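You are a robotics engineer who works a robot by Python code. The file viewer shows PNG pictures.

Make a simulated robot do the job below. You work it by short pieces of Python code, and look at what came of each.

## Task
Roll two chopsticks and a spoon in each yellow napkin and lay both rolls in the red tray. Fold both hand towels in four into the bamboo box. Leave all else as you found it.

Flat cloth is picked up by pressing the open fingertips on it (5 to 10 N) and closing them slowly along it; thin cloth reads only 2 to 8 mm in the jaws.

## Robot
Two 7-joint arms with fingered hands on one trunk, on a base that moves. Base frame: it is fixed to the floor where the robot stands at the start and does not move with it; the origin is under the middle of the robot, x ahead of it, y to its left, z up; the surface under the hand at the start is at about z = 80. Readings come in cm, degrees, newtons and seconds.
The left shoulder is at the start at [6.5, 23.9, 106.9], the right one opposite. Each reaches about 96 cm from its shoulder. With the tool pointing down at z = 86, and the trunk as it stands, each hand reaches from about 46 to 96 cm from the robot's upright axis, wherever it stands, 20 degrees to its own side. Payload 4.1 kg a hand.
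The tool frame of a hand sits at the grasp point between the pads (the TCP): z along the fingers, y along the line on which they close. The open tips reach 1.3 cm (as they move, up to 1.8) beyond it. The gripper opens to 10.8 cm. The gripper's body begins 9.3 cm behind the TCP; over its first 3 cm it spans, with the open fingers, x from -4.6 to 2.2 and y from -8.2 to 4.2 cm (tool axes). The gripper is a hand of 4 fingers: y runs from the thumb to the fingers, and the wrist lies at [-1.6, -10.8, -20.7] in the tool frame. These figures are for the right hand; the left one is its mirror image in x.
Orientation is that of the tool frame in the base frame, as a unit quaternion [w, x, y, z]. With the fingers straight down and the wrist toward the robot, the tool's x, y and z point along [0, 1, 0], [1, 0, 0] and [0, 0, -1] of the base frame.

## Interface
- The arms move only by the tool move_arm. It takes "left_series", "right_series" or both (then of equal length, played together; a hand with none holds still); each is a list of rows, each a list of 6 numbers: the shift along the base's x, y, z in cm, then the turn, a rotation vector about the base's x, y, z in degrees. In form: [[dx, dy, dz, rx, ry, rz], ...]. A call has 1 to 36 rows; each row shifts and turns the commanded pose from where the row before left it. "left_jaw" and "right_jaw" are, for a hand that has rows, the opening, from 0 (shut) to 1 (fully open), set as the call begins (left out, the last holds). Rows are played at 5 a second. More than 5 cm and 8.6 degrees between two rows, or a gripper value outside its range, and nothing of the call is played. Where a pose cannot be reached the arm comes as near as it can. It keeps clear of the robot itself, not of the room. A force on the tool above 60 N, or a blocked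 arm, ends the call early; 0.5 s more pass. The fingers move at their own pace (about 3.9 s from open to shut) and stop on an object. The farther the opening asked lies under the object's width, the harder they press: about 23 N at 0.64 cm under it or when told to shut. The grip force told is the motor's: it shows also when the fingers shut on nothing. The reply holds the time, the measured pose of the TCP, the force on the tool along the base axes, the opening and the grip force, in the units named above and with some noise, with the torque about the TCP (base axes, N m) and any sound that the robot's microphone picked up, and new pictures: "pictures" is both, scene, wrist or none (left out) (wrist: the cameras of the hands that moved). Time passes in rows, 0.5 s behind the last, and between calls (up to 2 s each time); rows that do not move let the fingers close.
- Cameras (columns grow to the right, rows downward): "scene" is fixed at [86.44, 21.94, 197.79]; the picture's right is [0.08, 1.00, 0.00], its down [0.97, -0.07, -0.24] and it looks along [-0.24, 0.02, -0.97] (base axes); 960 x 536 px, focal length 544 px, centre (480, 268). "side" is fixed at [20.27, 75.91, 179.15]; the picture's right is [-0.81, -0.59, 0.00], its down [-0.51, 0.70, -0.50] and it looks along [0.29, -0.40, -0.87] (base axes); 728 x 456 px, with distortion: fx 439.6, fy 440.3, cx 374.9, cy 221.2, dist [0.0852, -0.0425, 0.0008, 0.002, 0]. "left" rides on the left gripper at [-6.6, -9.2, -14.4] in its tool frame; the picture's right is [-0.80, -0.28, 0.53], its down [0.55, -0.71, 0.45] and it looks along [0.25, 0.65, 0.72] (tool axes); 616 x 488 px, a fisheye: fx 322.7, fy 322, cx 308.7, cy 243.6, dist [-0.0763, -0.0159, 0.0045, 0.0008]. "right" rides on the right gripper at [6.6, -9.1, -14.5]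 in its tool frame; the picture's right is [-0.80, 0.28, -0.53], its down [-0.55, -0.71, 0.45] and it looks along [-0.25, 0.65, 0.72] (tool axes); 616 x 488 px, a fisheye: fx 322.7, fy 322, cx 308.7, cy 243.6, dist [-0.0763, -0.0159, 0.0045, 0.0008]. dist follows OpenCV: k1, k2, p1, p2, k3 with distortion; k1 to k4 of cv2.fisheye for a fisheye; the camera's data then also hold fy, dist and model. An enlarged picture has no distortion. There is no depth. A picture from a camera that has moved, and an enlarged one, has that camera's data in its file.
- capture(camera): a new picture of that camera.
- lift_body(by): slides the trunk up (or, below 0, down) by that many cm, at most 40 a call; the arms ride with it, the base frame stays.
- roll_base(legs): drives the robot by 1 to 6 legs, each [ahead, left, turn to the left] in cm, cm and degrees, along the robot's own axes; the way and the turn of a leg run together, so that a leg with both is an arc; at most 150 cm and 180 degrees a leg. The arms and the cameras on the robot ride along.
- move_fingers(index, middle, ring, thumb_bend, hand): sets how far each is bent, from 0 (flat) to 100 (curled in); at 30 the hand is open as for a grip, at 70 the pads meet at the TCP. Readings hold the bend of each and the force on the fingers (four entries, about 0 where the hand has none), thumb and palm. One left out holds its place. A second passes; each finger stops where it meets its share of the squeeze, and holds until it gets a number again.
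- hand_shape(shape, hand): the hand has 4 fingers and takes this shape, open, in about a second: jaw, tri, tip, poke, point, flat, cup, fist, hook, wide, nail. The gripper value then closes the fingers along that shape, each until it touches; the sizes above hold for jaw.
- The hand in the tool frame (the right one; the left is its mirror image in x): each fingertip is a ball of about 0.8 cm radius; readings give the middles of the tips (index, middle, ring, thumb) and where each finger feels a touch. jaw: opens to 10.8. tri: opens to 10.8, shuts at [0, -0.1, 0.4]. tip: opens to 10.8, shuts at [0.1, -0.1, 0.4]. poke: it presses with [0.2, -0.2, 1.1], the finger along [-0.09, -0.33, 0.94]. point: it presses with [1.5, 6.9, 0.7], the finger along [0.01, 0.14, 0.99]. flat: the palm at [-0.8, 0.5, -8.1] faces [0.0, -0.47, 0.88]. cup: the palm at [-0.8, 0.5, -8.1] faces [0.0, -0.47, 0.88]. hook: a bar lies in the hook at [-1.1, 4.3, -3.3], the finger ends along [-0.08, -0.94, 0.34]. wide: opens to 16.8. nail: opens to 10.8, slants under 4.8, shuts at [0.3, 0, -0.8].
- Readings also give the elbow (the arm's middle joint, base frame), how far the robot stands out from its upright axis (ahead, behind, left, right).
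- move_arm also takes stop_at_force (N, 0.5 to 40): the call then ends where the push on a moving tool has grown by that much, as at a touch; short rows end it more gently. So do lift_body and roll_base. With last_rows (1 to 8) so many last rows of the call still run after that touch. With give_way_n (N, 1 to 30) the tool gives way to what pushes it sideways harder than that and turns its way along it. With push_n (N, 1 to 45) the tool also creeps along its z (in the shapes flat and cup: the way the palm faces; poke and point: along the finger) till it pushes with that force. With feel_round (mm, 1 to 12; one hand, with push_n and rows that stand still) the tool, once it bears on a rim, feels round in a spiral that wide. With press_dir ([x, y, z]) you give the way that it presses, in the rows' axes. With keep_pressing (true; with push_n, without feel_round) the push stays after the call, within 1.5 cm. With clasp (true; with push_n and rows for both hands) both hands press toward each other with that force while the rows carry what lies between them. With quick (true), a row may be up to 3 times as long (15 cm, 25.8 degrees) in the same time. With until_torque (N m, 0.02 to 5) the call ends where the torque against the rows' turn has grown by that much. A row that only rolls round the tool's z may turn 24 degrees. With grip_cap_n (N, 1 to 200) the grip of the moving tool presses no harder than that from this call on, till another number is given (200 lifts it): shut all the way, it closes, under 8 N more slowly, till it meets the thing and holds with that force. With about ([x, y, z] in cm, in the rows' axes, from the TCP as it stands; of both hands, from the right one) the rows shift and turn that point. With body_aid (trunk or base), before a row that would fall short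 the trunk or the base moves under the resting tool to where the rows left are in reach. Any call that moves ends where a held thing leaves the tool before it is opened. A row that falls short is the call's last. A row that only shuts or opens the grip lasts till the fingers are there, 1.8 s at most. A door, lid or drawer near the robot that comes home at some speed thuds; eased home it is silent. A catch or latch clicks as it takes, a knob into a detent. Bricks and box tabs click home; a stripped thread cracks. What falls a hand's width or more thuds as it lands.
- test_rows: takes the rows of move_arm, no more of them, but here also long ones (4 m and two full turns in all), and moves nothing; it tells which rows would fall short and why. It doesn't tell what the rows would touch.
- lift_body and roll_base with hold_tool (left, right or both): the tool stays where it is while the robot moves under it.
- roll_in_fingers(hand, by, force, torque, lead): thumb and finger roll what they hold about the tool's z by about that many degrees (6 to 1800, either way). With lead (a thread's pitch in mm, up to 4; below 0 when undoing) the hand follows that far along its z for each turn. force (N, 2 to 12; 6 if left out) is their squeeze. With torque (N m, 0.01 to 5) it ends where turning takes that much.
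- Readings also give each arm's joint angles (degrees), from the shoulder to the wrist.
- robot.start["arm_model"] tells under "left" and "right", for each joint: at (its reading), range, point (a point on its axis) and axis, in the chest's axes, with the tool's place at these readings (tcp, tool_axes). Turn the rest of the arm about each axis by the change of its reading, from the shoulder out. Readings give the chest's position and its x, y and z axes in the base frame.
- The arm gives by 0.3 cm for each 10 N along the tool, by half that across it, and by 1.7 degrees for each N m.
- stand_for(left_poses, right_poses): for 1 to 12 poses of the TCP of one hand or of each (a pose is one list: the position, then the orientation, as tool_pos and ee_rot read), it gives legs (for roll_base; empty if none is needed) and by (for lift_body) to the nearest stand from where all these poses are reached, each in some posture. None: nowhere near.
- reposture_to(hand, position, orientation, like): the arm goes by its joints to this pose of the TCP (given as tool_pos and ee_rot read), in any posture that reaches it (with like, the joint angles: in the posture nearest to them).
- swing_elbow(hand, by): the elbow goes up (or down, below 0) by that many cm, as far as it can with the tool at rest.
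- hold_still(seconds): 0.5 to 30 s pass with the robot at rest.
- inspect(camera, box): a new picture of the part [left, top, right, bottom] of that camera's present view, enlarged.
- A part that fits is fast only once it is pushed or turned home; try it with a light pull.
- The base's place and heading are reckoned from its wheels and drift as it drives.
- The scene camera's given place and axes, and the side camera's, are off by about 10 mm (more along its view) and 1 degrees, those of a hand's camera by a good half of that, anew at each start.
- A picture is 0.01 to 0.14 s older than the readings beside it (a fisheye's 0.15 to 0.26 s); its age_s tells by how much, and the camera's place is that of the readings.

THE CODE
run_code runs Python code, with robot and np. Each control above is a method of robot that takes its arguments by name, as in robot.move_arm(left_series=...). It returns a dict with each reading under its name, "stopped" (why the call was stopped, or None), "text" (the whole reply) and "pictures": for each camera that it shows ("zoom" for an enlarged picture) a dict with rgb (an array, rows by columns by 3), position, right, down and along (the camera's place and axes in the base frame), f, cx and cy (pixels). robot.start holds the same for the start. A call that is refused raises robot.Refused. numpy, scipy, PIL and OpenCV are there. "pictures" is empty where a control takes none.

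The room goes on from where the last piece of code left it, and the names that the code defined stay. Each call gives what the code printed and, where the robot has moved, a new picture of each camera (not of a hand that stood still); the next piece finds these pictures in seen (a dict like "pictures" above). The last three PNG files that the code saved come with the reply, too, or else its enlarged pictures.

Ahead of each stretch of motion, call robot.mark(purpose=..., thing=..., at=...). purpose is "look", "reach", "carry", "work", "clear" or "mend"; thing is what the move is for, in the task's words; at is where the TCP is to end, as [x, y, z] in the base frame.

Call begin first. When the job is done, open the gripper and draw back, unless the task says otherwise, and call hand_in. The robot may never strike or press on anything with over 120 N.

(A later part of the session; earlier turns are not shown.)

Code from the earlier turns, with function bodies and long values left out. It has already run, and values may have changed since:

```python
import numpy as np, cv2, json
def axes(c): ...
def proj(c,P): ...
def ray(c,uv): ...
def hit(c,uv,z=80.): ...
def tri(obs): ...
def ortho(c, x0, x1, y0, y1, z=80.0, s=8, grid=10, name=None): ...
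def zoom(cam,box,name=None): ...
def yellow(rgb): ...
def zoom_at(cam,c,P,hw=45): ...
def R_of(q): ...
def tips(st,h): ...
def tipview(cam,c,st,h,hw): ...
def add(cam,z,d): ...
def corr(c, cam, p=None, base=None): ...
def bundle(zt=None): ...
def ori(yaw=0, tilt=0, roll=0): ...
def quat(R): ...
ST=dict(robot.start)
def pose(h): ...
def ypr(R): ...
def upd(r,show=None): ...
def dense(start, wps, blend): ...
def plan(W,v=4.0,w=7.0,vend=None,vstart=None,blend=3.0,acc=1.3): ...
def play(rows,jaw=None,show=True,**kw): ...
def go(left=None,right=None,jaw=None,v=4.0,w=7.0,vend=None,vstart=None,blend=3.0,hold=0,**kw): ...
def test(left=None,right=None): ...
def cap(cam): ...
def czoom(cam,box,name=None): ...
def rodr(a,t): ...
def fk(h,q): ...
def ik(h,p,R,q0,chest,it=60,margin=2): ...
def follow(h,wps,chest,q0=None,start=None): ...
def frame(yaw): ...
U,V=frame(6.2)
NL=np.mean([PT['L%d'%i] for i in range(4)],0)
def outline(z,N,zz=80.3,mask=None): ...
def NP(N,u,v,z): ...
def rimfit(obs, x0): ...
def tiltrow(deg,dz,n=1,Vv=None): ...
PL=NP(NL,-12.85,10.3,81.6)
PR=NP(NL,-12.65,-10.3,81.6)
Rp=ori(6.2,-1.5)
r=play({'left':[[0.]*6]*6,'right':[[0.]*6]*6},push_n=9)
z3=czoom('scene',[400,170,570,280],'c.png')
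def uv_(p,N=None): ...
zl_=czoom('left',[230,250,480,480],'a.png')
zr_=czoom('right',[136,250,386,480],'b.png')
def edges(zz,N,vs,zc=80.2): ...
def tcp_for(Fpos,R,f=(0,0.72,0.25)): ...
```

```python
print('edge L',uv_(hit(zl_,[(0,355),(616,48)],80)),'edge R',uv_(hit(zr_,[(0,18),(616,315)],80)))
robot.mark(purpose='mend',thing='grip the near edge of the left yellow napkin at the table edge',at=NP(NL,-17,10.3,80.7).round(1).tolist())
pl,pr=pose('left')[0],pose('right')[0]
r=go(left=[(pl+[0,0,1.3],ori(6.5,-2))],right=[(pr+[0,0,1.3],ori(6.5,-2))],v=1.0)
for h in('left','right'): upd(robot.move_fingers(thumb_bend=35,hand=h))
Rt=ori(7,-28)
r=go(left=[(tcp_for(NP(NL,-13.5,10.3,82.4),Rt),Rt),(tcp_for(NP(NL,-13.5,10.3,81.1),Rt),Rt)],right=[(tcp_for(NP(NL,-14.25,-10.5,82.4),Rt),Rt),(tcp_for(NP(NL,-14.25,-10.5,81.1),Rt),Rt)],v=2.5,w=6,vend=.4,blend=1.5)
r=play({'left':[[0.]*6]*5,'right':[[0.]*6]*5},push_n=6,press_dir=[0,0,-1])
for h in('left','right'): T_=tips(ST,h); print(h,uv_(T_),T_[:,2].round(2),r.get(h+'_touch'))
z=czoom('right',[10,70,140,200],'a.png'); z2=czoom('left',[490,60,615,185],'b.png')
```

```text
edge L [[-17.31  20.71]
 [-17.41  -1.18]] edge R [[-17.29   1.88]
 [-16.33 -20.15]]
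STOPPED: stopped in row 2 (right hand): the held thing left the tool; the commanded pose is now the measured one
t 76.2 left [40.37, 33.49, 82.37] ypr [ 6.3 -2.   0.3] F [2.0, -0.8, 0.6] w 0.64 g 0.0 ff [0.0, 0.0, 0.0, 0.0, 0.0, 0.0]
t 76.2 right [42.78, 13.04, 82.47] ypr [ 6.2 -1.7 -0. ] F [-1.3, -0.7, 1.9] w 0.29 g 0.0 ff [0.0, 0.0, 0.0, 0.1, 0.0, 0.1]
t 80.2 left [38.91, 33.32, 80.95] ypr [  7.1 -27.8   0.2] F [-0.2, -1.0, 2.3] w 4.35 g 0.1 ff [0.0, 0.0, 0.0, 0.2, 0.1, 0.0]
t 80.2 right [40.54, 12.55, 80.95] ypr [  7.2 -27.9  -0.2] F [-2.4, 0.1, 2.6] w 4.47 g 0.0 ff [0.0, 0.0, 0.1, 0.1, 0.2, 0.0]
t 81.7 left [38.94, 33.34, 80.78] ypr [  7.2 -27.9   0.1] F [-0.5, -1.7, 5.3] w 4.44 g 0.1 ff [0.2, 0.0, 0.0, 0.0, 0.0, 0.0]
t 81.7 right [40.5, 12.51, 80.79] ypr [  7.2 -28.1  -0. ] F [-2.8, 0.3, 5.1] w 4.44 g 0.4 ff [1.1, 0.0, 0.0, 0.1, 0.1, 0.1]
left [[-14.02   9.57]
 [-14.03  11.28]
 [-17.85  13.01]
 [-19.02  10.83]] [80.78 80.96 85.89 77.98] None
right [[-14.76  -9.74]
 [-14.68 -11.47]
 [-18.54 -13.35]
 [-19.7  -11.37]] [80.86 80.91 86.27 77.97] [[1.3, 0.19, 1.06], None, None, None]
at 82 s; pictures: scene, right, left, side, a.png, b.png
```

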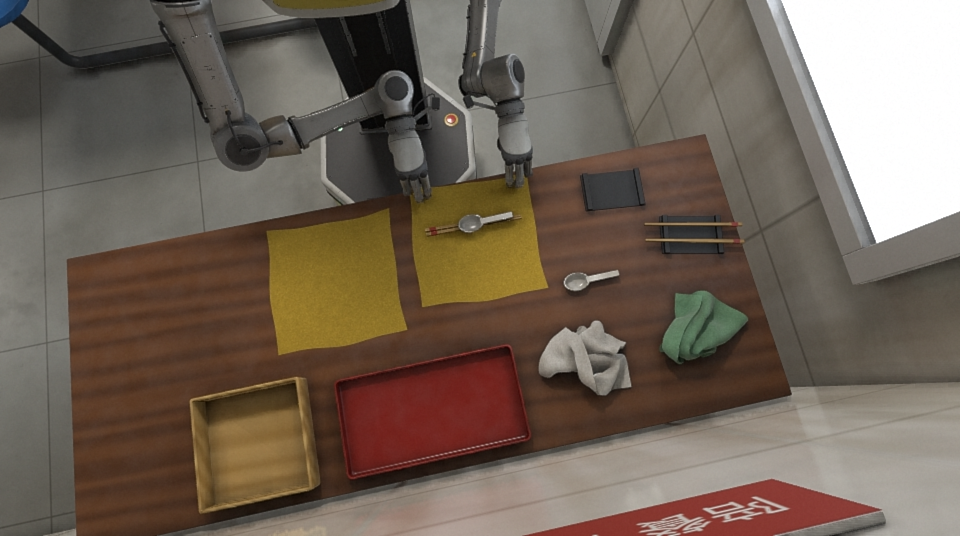

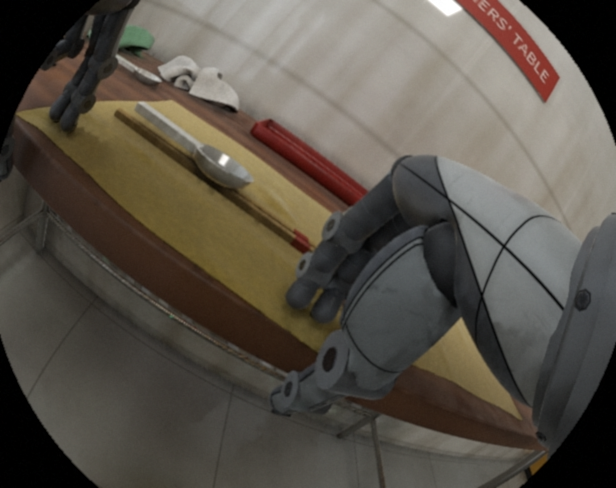

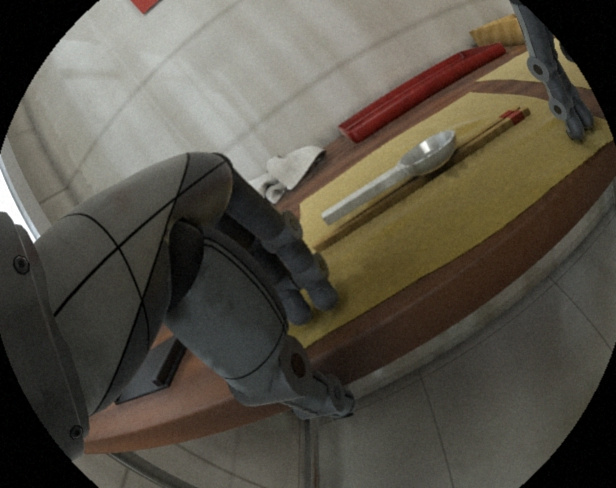

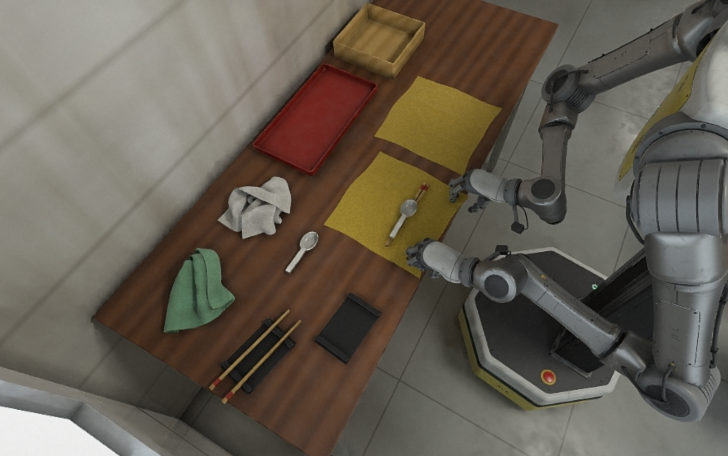

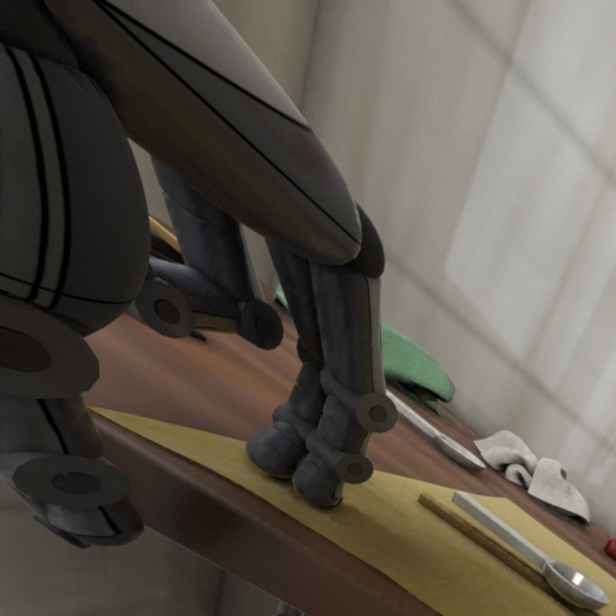

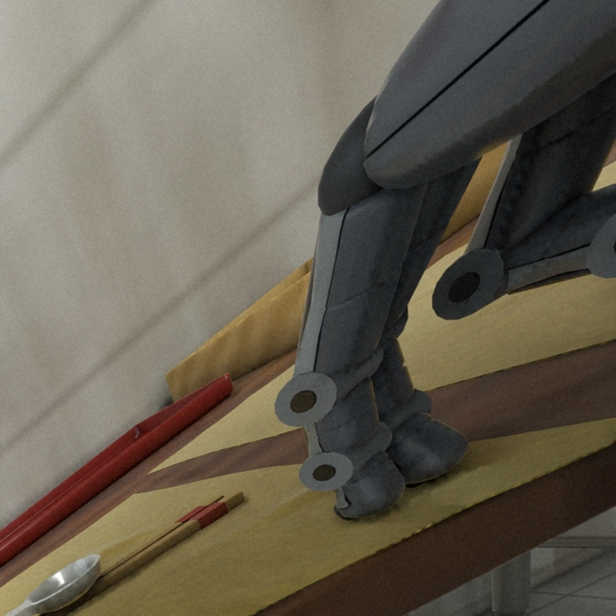

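```python
def shiftrows(d,n): return [[float(x) for x in np.r_[np.array(d)/n,0,0,0]]]*n
r=play({'left':shiftrows(-U*2.95,7),'right':shiftrows(-U*1.8,7)},push_n=6,press_dir=[0,0,-1])
for h in('left','right'): T_=tips(ST,h); print(h,uv_(T_).tolist(),T_[:,2].round(2),r.get(h+'_touch'),ST[h+'_fingertips'],ST[h+'_bend'])
z=czoom('right',[10,70,140,200],'a.png'); z2=czoom('left',[490,60,615,185],'b.png'); z3=czoom('scene',[400,160,570,320],'c.png')
print(edges(z3,NL,(-8,-5,0,5,8)))
```

```text
t 83.6 left [36.01, 33.0, 80.78] ypr [  7.2 -28.   -0. ] F [1.2, -2.2, 4.4] w 4.58 g 0.0 ff [0.0, 0.0, 0.1, 0.0, 0.0, 0.0]
t 83.6 right [38.67, 12.34, 80.75] ypr [  7.1 -28.2  -0.1] F [0.9, -1.1, 8.1] w 4.67 g 0.9 ff [0.7, 0.1, 0.0, 0.0, 0.0, 0.0]
left [[-16.78, 9.49], [-16.87, 11.38], [-20.81, 13.0], [-21.96, 10.8]] [80.84 80.91 85.88 77.97] None [[-0.83, 0.43, 0.16], [1.06, 0.42, 0.07], [2.74, -0.71, -6.15], [0.57, -5.47, 0.28]] [71.0, 72.0, 97.0, 39.0]
right [[-16.3, -9.7], [-16.29, -11.57], [-20.39, -13.31], [-21.54, -11.34]] [80.82 80.86 86.23 77.92] [[1.2, 0.41, 1.11], None, None, None] [[0.8, 0.52, 0.2], [-1.07, 0.52, 0.16], [-2.75, -0.58, -6.52], [-0.75, -5.49, 0.27]] [71.0, 72.0, 99.0, 37.0]
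[(-8, -18.15, 8.88), (-5, -17.92, 9.11), (0, -18.17, 9.58), (5, -18.19, 9.15), (8, -18.43, 8.78)]
at 84 s; pictures: scene, right, left, side, a.png, b.png, c.png
```

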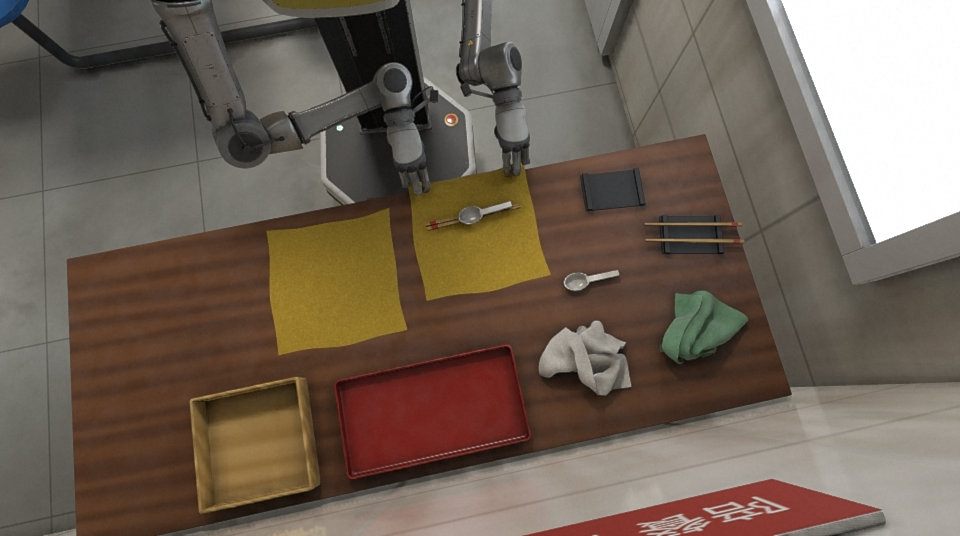

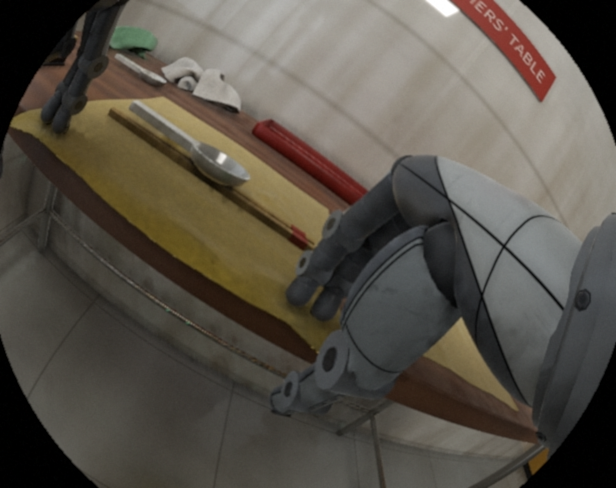

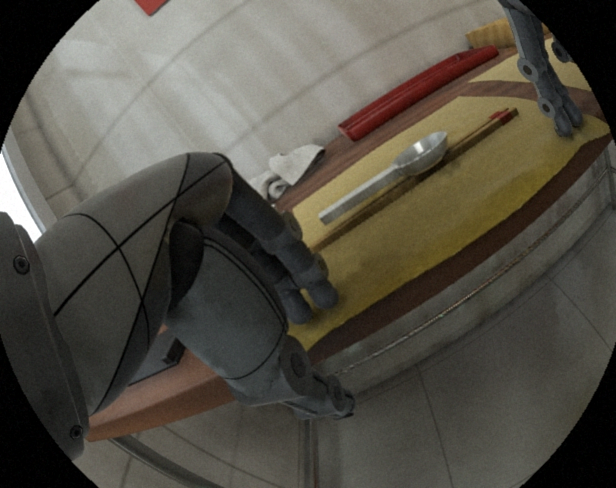

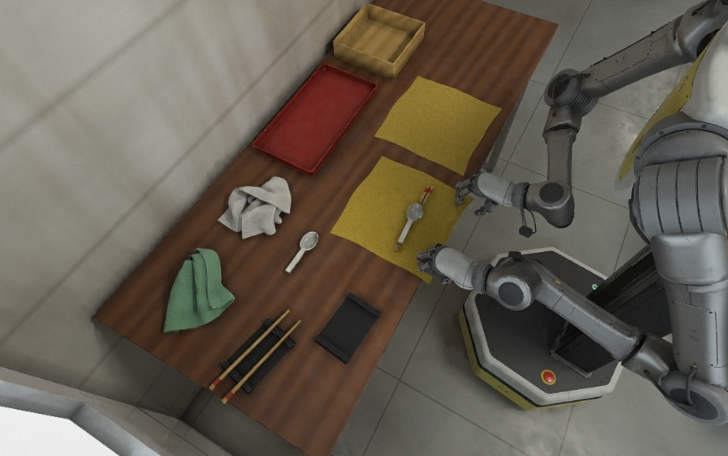

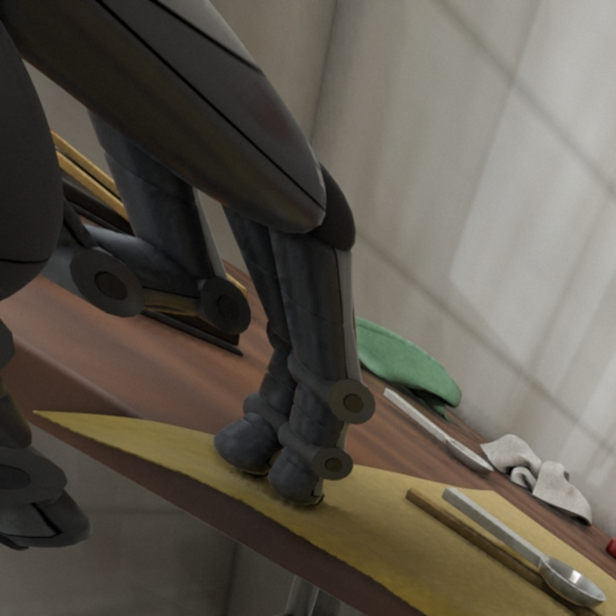

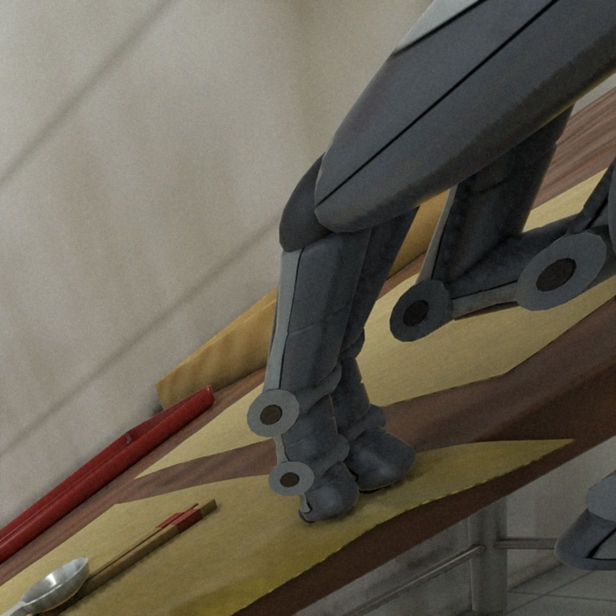

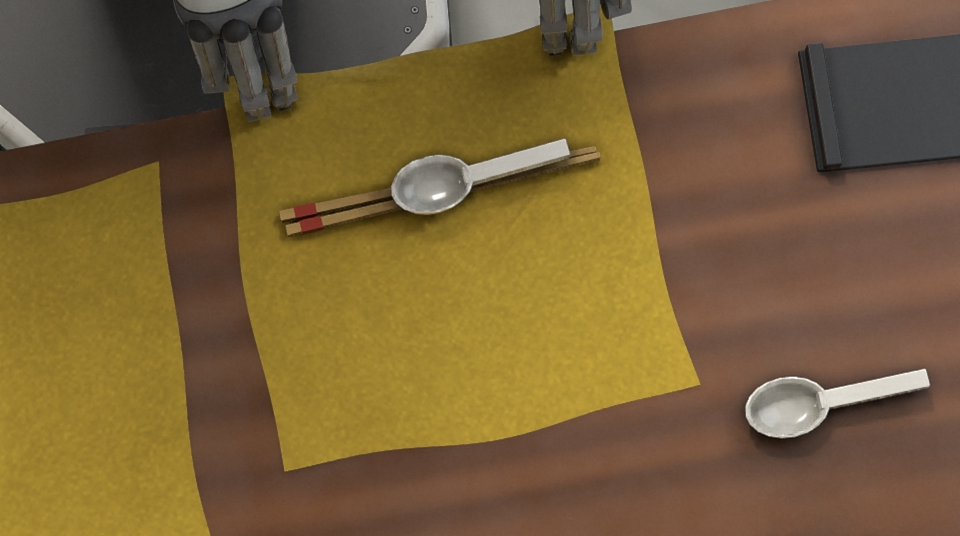

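```python
fT=(0,0.47,0.15); Rt=ori(7,-44)
r=go(left=[(tcp_for(NP(NL,-16.8,10.4,81.6),ori(7,-32),fT),ori(7,-32)),(tcp_for(NP(NL,-15.9,10.4,81.6),Rt,fT),Rt),(tcp_for(NP(NL,-15.9,10.4,80.9),Rt,fT),Rt)],
     right=[(tcp_for(NP(NL,-16.3,-10.6,81.6),ori(7,-32),fT),ori(7,-32)),(tcp_for(NP(NL,-15.4,-10.6,81.6),Rt,fT),Rt),(tcp_for(NP(NL,-15.4,-10.6,80.9),Rt,fT),Rt)],v=1.5,w=4,vend=.4,blend=.5)
r=play({'left':[[0.]*6]*3+shiftrows(-U*1.25,4),'right':[[0.]*6]*3+shiftrows(-U*1.3,4)},push_n=6,press_dir=[0,0,-1])
for h in('left','right'):
    upd(robot.move_fingers(thumb_bend=60,hand=h),[h])
for h in('left','right'): T_=tips(ST,h); print(h,uv_(T_).tolist(),T_[:,2].round(2),ST[h+'_fingertips'],ST[h+'_bend'])
z=czoom('right',[10,70,140,200],'a.png'); z2=czoom('left',[490,60,615,185],'b.png'); z3=czoom('left',[230,230,430,430],'c.png')
```

```text
t 85.3 left [36.81, 33.16, 80.65] ypr [  6.8 -44.3   0. ] F [-1.8, -2.7, 7.4] w 4.47 g 0.1 ff [0.0, 0.0, 0.0, 0.0, 0.0, 0.1]
t 85.3 right [39.6, 12.34, 80.62] ypr [  6.7 -44.    0.4] F [-1.9, 0.2, 6.3] w 4.49 g 0.1 ff [0.0, 0.0, 0.0, 0.0, 0.0, 0.1]
t 87.0 left [35.63, 33.03, 80.64] ypr [  6.9 -44.2  -0.1] F [-2.2, -1.9, 5.8] w 4.52 g 0.1 ff [0.0, 0.1, 0.1, 0.1, 0.0, 0.0]
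t 87.0 right [38.43, 12.14, 80.6] ypr [  6.8 -44.1   0.5] F [0.6, -0.9, 5.7] w 4.55 g 0.0 ff [0.0, 0.0, 0.0, 0.0, 0.0, 0.1]
t 88.3 left [35.64, 33.03, 80.64] ypr [  6.8 -44.1   0. ] F [-2.4, -1.9, 6.3] w 1.3 g 0.0 ff [0.0, 0.0, 0.1, 0.1, 0.0, 0.0]
t 89.2 right [38.43, 12.14, 80.6] ypr [  6.8 -44.1   0.5] F [0.6, -0.9, 6.1] w 1.28 g 0.3 ff [0.1, 0.0, 0.0, 0.0, 0.0, 0.0]
left [[-17.19, 9.51], [-17.22, 11.41], [-22.44, 13.08], [-18.91, 10.44]] [80.8  80.84 84.56 78.79] [[-0.89, 0.41, 0.17], [1.01, 0.43, 0.14], [2.74, -0.71, -6.15], [0.06, -2.22, 0.43]] [72.0, 72.0, 97.0, 61.0]
right [[-16.71, -9.87], [-16.72, -11.77], [-22.0, -13.54], [-18.46, -10.78]] [80.68 80.91 84.87 78.78] [[0.81, 0.34, 0.23], [-1.09, 0.48, 0.03], [-2.75, -0.58, -6.52], [-0.09, -2.24, 0.36]] [72.0, 71.0, 99.0, 61.0]
at 89 s; pictures: scene, right, left, side, a.png, b.png, c.png
```

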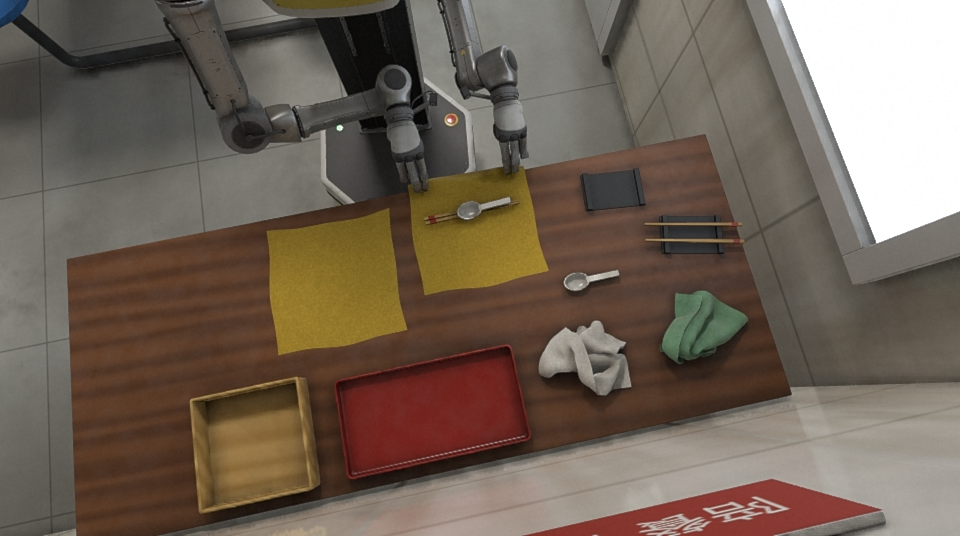

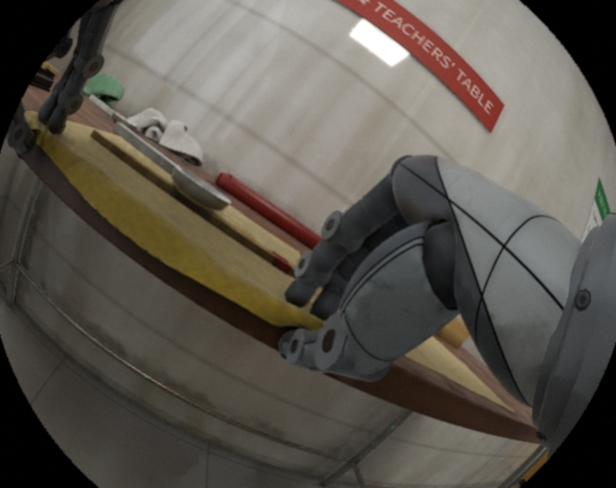

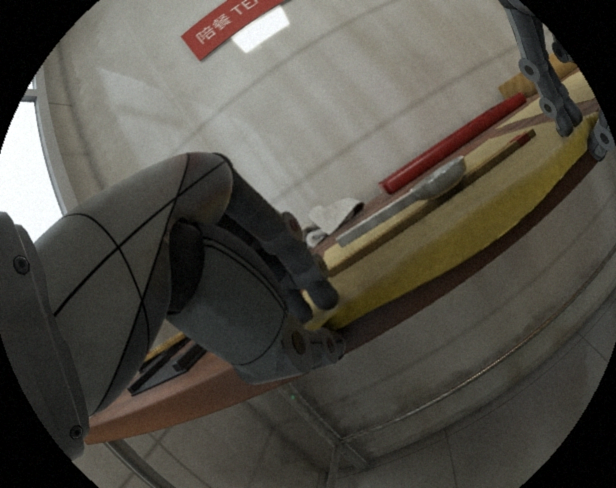

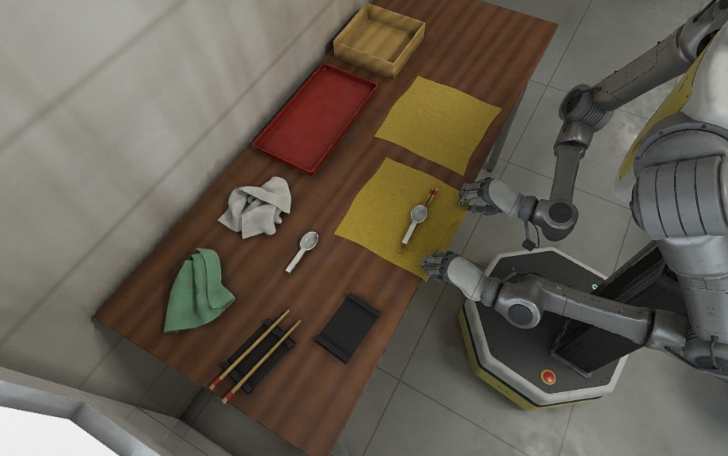

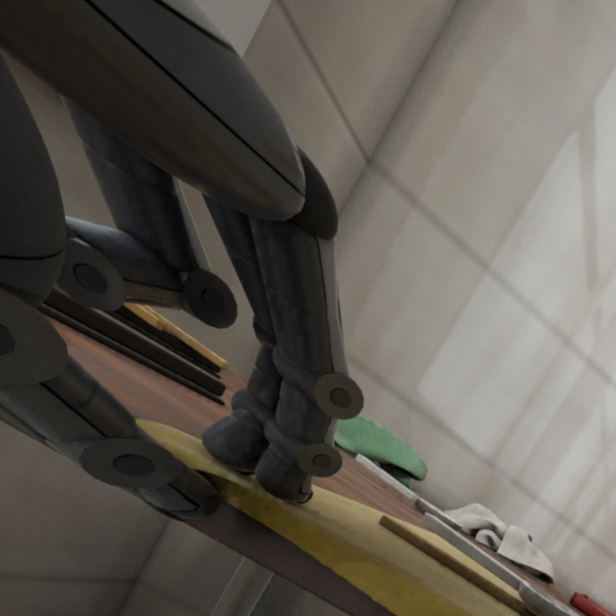

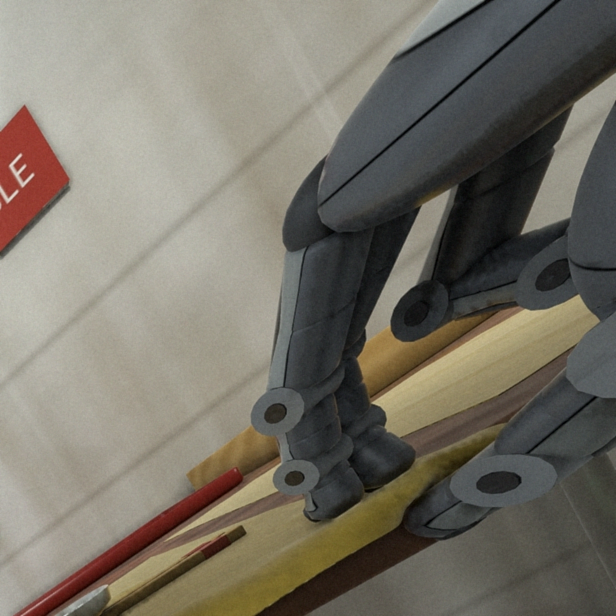

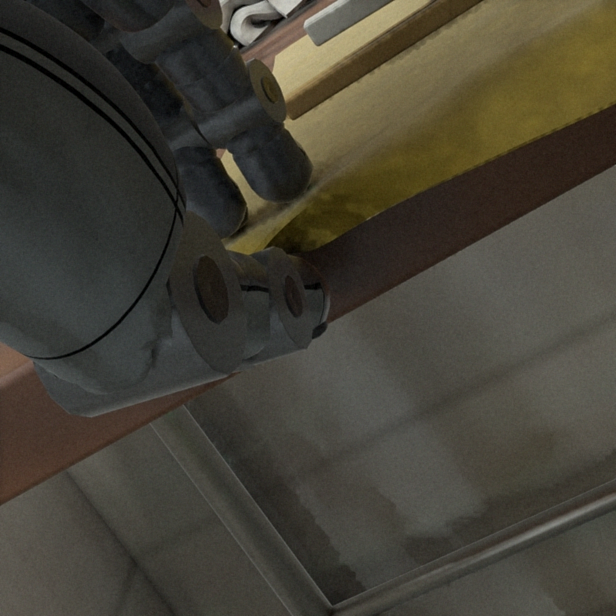

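```python
rows=[[0.]*6]+shiftrows(-U*0.35+np.array([0,0,.55]),3)+[[0.]*6]*5
r=play({'left':rows,'right':rows},jaw=0,grip_cap_n=12)
for h in('left','right'): T_=tips(ST,h); print(h,uv_(T_).tolist(),T_[:,2].round(2),ST[h+'_fingertips'],ST[h+'_bend'])
z=czoom('right',[10,70,140,200],'a.png'); z2=czoom('left',[490,60,615,185],'b.png'); z3=czoom('scene',[400,160,570,320],'c.png')
```

```text
t 92.1 left [35.3, 32.95, 81.1] ypr [  6.8 -44.1   0. ] F [-0.5, -3.1, 3.9] w 0.0 g 12.2 ff [0.1, 0.1, 0.1, 0.0, 0.1, 0.0]
t 92.1 right [38.05, 12.12, 81.06] ypr [  6.8 -43.9   0.3] F [-2.6, -0.4, -0.2] w 0.0 g 11.5 ff [0.0, 0.0, 0.0, 0.0, 0.0, 0.0]
left [[-17.49, 9.27], [-17.53, 11.48], [-23.18, 12.98], [-18.39, 10.25]] [80.96 80.87 85.98 80.07] [[-1.08, 0.24, 0.42], [1.13, 0.16, 0.47], [2.7, -0.33, -7.11], [-0.09, -1.02, 0.44]] [70.0, 71.0, 100.0, 70.0]
right [[-17.08, -9.77], [-17.03, -11.39], [-22.81, -13.35], [-17.87, -10.53]] [80.94 80.74 85.89 80.21] [[0.89, 0.21, 0.37], [-0.74, 0.1, 0.53], [-2.59, -0.52, -7.21], [0.13, -0.87, 0.35]] [70.0, 71.0, 100.0, 70.0]
at 92 s; pictures: scene, right, left, side, a.png, b.png, c.png
```

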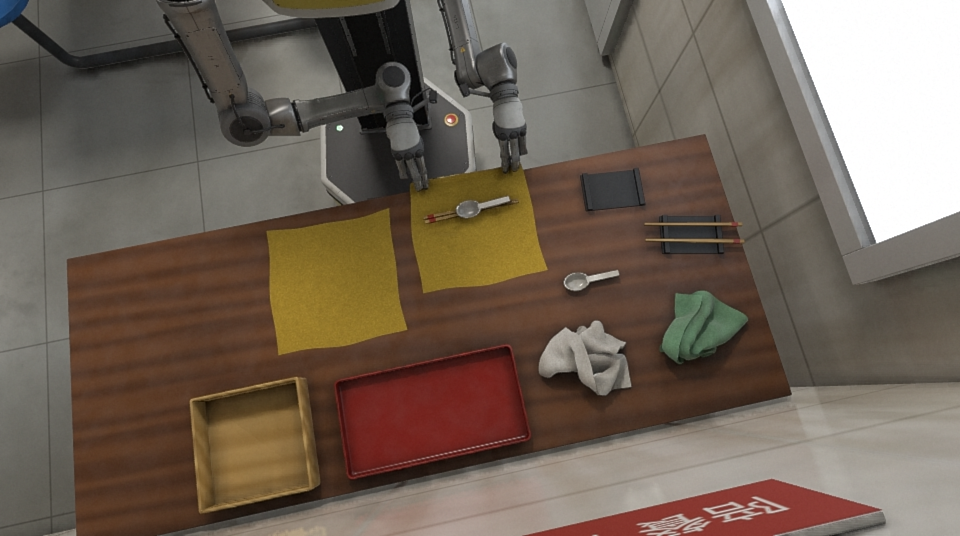

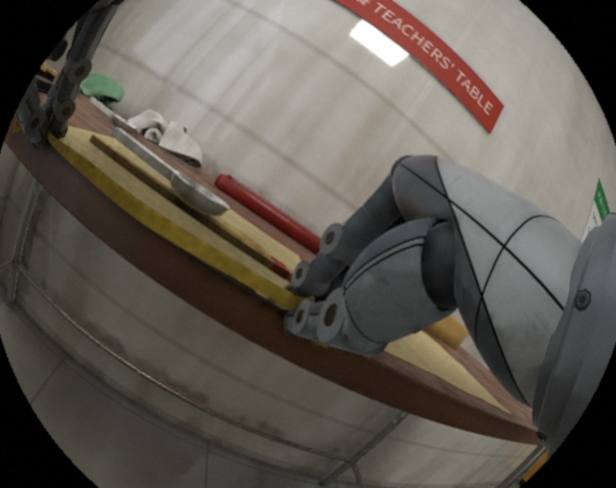

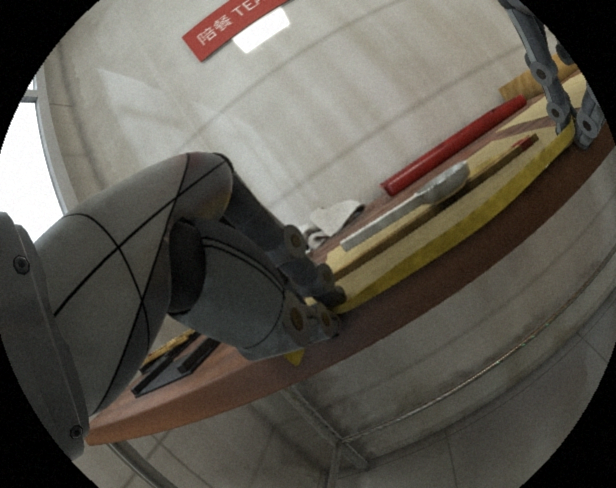

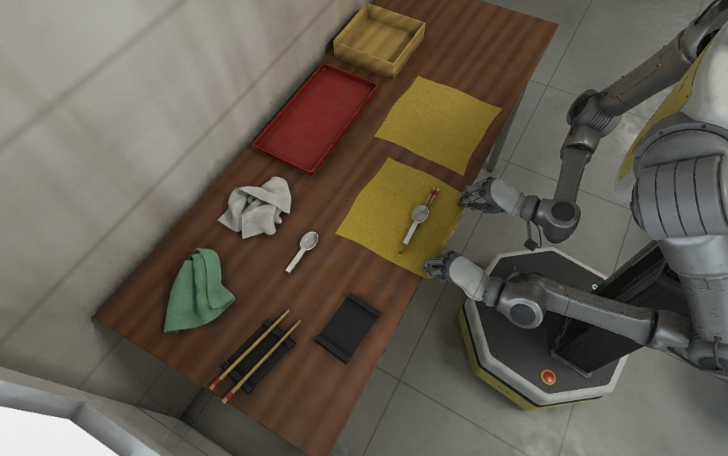

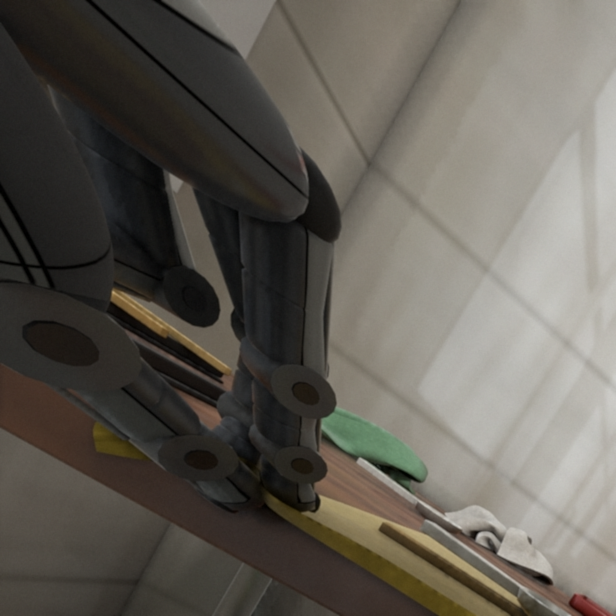

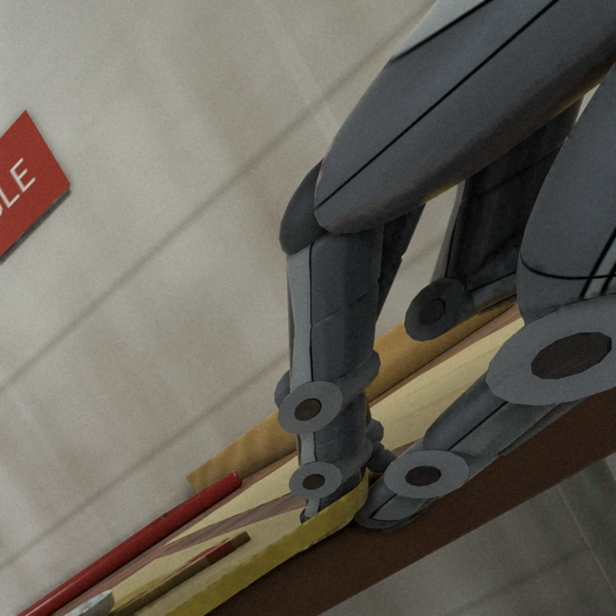

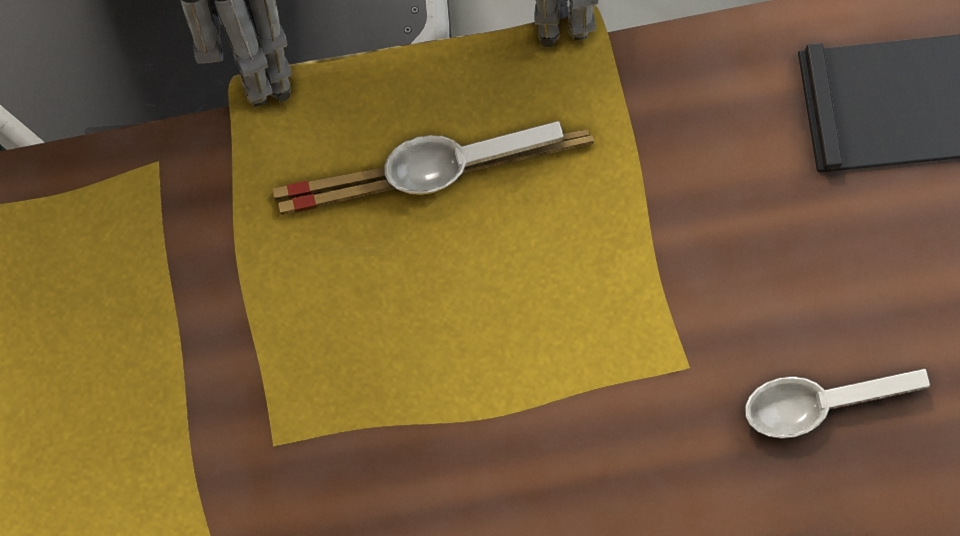

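```python
CH=hit(z3,[(277,201),(592,137)],80.9); dd=CH[1]-CH[0]; yawC=np.degrees(np.arctan2(-dd[0],dd[1])); print(uv_(CH).tolist(),yawC,'bowl',uv_(hit(z3,[(424,165)],82.3)))
fH=(0,-0.4,0.4)
def hold(h): p,R=pose(h); return p+R.apply(fH)
print(uv_(hold('left')),uv_(hold('right')))
Ub,Vb=frame(yawC); C0=CH.mean(0)
def BP(u,v,z): p=C0+Ub*u+Vb*v; p[2]=z; return p
W={}
for h in('left','right'):
    v0=(hold(h)-C0)@Vb; u0=(hold(h)-C0)@Ub; print(h,u0,v0)
    W[h]=[(tcp_for(BP(u,v0*0.99,zz),ori(yawC,t),fH),ori(yawC,t)) for u,zz,t in[(-6.9,83.0,-30),(-4.3,85.4,-5),(-1.5,85.9,20),(0.9,84.7,40),(1.9,83.0,50)]]
print(test(**W))
robot.mark(purpose='work',thing='fold the left yellow napkin over chopsticks and spoon',at=W['left'][-1][0].round(1).tolist())
r=go(**W,v=1.6,w=6,vend=.5,blend=1.5)
z=czoom('right',[10,50,310,350],'a.png'); z2=czoom('side',[350,150,490,290],'b.png'); z3=czoom('scene',[400,160,570,320],'c.png')
```

```text
[[-9.12, -11.21], [-9.64, 10.61]] 7.558203403494251 bowl [[-9.29 -1.05]]
[[-17.97  10.34]] [[-17.49 -10.66]]
left -8.339611538817701 10.84541642114886
right -8.355725818718899 -10.163251367730624
every row is in reach
left fingertips at the last pose, as now bent (base frame): [[46.0, 33.2, 82.5], [45.6, 35.3, 82.5], [50.8, 37.6, 87.8], [45.1, 34.1, 83.4]]
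right fingertips at the last pose, as now bent (base frame): [[48.5, 14.5, 82.5], [48.6, 12.9, 82.4], [54.2, 11.7, 87.9], [47.9, 13.6, 83.3]]
t 96.0 left [46.07, 34.33, 82.85] ypr [ 7.3 50.   0.1] F [1.8, -0.5, 0.6] w 0.0 g 12.5 ff [0.1, 0.1, 0.0, 0.1, 0.1, 0.0]
t 96.0 right [48.76, 13.69, 82.89] ypr [ 7.4 50.3 -0.1] F [0.2, 0.1, 0.0] w 0.0 g 11.9 ff [0.0, 0.0, 0.1, 0.0, 0.0, 0.0]
at 96 s; pictures: scene, right, left, side, a.png, b.png, c.png
```

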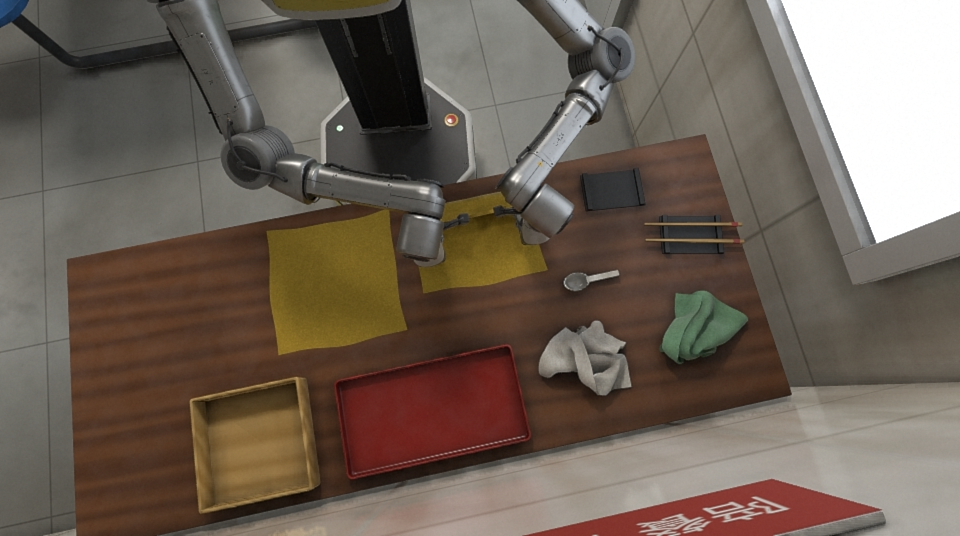

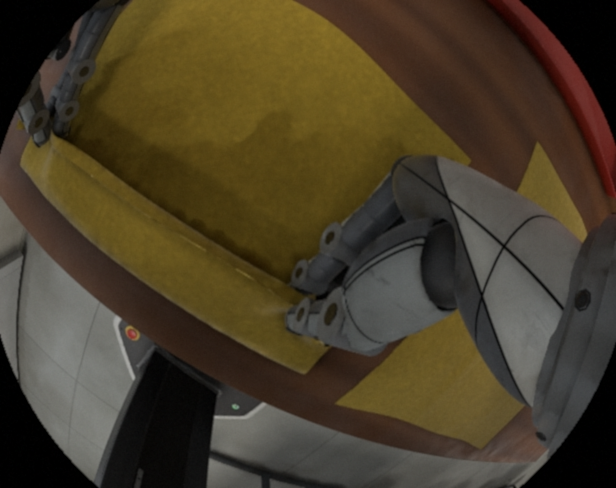

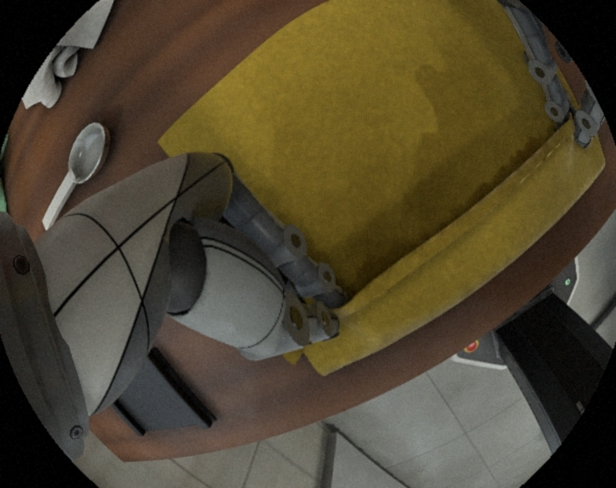

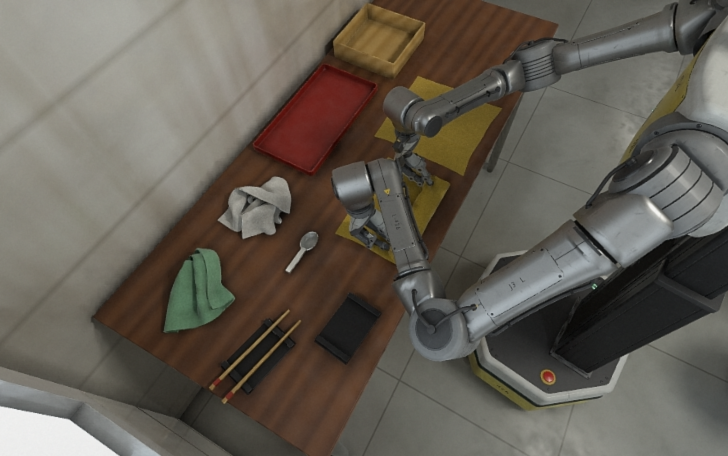

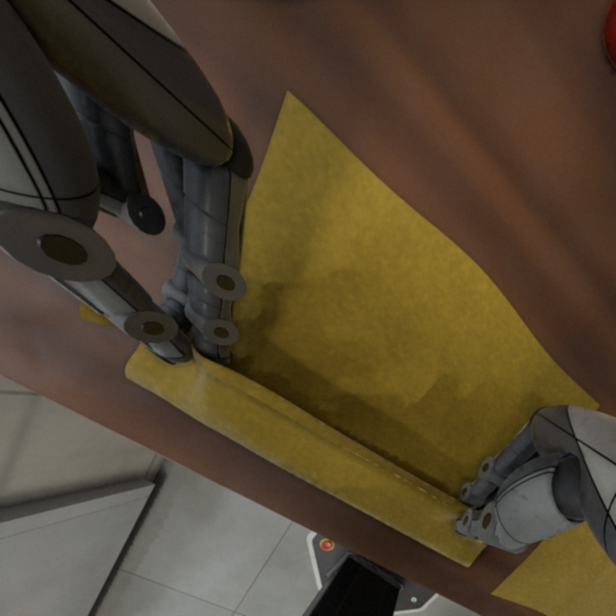

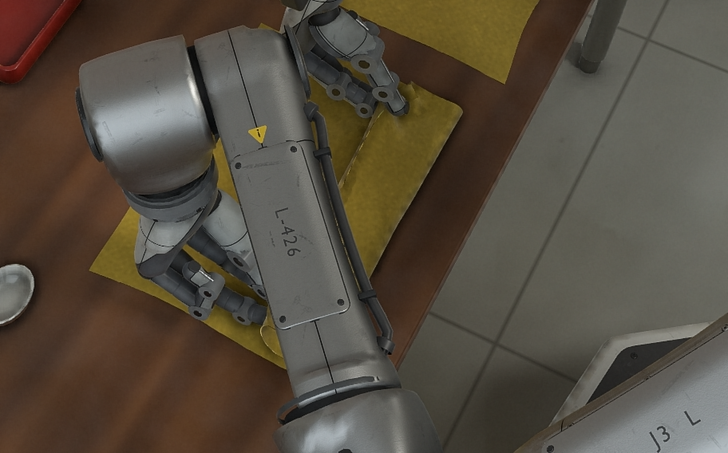

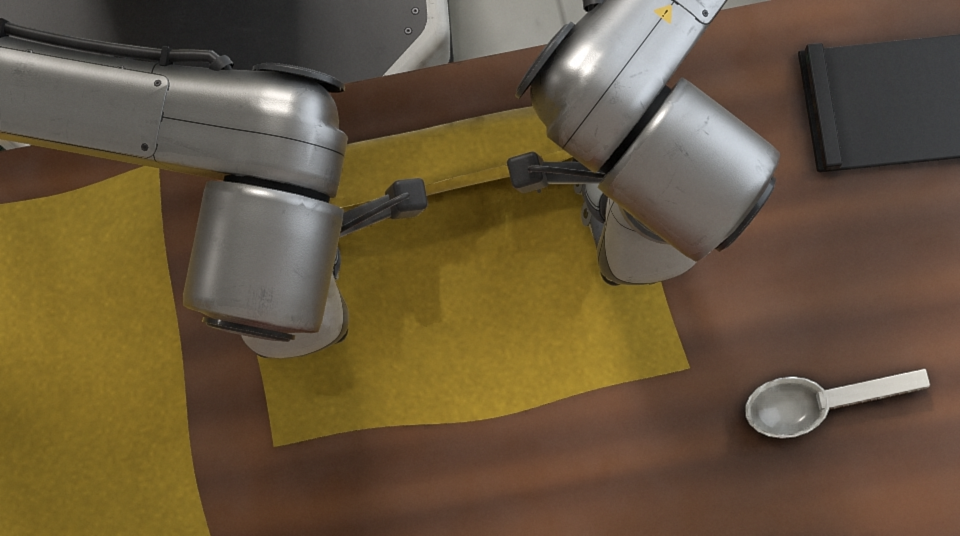

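```python
print('fold near side',((hit(z3,[(350,143),(440,125),(530,107)],82)-C0)@Ub).round(2),'far edge',((hit(z3,[(274,446),(320,436),(480,421),(640,376),(689,368)],80.2)-C0)@Ub).round(2),((hit(z3,[(274,446),(320,436),(480,421),(640,376),(689,368)],80.2)-C0)@Vb).round(2))
vL,vR=10.75,-10.05; Rt=ori(yawC,52)
r=go(left=[(tcp_for(BP(2.5,vL,82.6),Rt,fH),Rt)],right=[(tcp_for(BP(2.5,vR,82.6),Rt,fH),Rt)],v=.6,vend=.4)
robot.mark(purpose='clear',thing='near edge of the left yellow napkin',at=BP(8,vL,86).round(1).tolist())
r=play({'left':[[0.]*6]*3,'right':[[0.]*6]*3},jaw=0.16)
r=go(left=[(BP(5.8,vL,83.6),ori(yawC,48)),(BP(9,vL,86),ori(yawC,25))],right=[(BP(5.8,vR,83.6),ori(yawC,48)),(BP(9,vR,86),ori(yawC,25))],v=1.8,w=6)
robot.mark(purpose='reach',thing='far edge of the left yellow napkin',at=BP(13.5,vL,81.3).round(1).tolist())
r=go(left=[(BP(13.5,10.3,85),ori(yawC,0))],right=[(BP(13.5,-10.5,85),ori(yawC,0))],v=2,w=6,jaw=0.62,hold=3)
print(ST['left_fingertips'],ST['left_bend'])
z=czoom('right',[10,100,370,460],'a.png'); z2=czoom('left',[246,100,606,460],'b.png'); z3=czoom('scene',[400,160,570,320],'c.png')
```

```text
fold near side [-2.62 -2.61 -2.59] far edge [16.35 16.32 17.55 16.79 16.95] [-14.28 -11.2   -0.68  10.35  13.65]
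t 96.9 left [46.59, 34.35, 82.55] ypr [ 7.5 52.3 -0.2] F [3.1, 1.2, -1.0] w 0.0 g 11.6 ff [0.0, 0.1, 0.0, 0.0, 0.0, 0.0]
t 96.9 right [49.35, 13.73, 82.5] ypr [ 7.6 51.6  0.1] F [0.6, -0.1, -0.3] w 0.0 g 11.9 ff [0.0, 0.1, 0.0, 0.0, 0.0, 0.0]
t 98.6 left [46.51, 34.36, 82.76] ypr [ 7.8 51.9  0.1] F [1.3, 1.3, 7.2] w 1.77 g 0.2 ff [0.0, 4.8, 0.1, 0.0, 0.1, 0.0]
t 98.6 right [49.23, 13.77, 82.75] ypr [ 7.7 51.4  0.3] F [-0.9, 0.0, 6.4] w 1.86 g 0.0 ff [0.0, 3.7, 0.0, 0.0, 0.0, 0.0]
t 100.8 left [52.55, 35.09, 85.8] ypr [ 7.5 25.4  0. ] F [1.7, 1.5, -1.6] w 1.94 g 0.1 ff [0.1, 0.0, 0.0, 0.0, 0.1, 0.0]
t 100.8 right [55.33, 14.53, 85.8] ypr [ 7.7 25.4 -0.1] F [-0.9, -0.7, 1.4] w 1.88 g 0.0 ff [0.0, 0.0, 0.0, 0.0, 0.0, 0.0]
t 103.1 left [56.98, 35.26, 85.0] ypr [ 7.4 -0.3 -0.3] F [0.7, 0.3, 0.4] w 6.64 g 0.0 ff [0.1, 0.0, 0.1, 0.0, 0.0, 0.1]
t 103.1 right [59.77, 14.63, 84.93] ypr [ 7.7 -0.1 -0.4] F [-3.2, 0.1, 2.3] w 6.58 g 0.1 ff [0.0, 0.0, 0.0, 0.0, 0.0, 0.0]
[[-0.9, 4.06, 0.41], [1.02, 4.08, 0.48], [2.71, -0.72, -6.03], [0.48, -4.05, 0.32]] [45.0, 45.0, 95.0, 46.0]
at 103 s; pictures: scene, right, left, side, a.png, b.png, c.png
```

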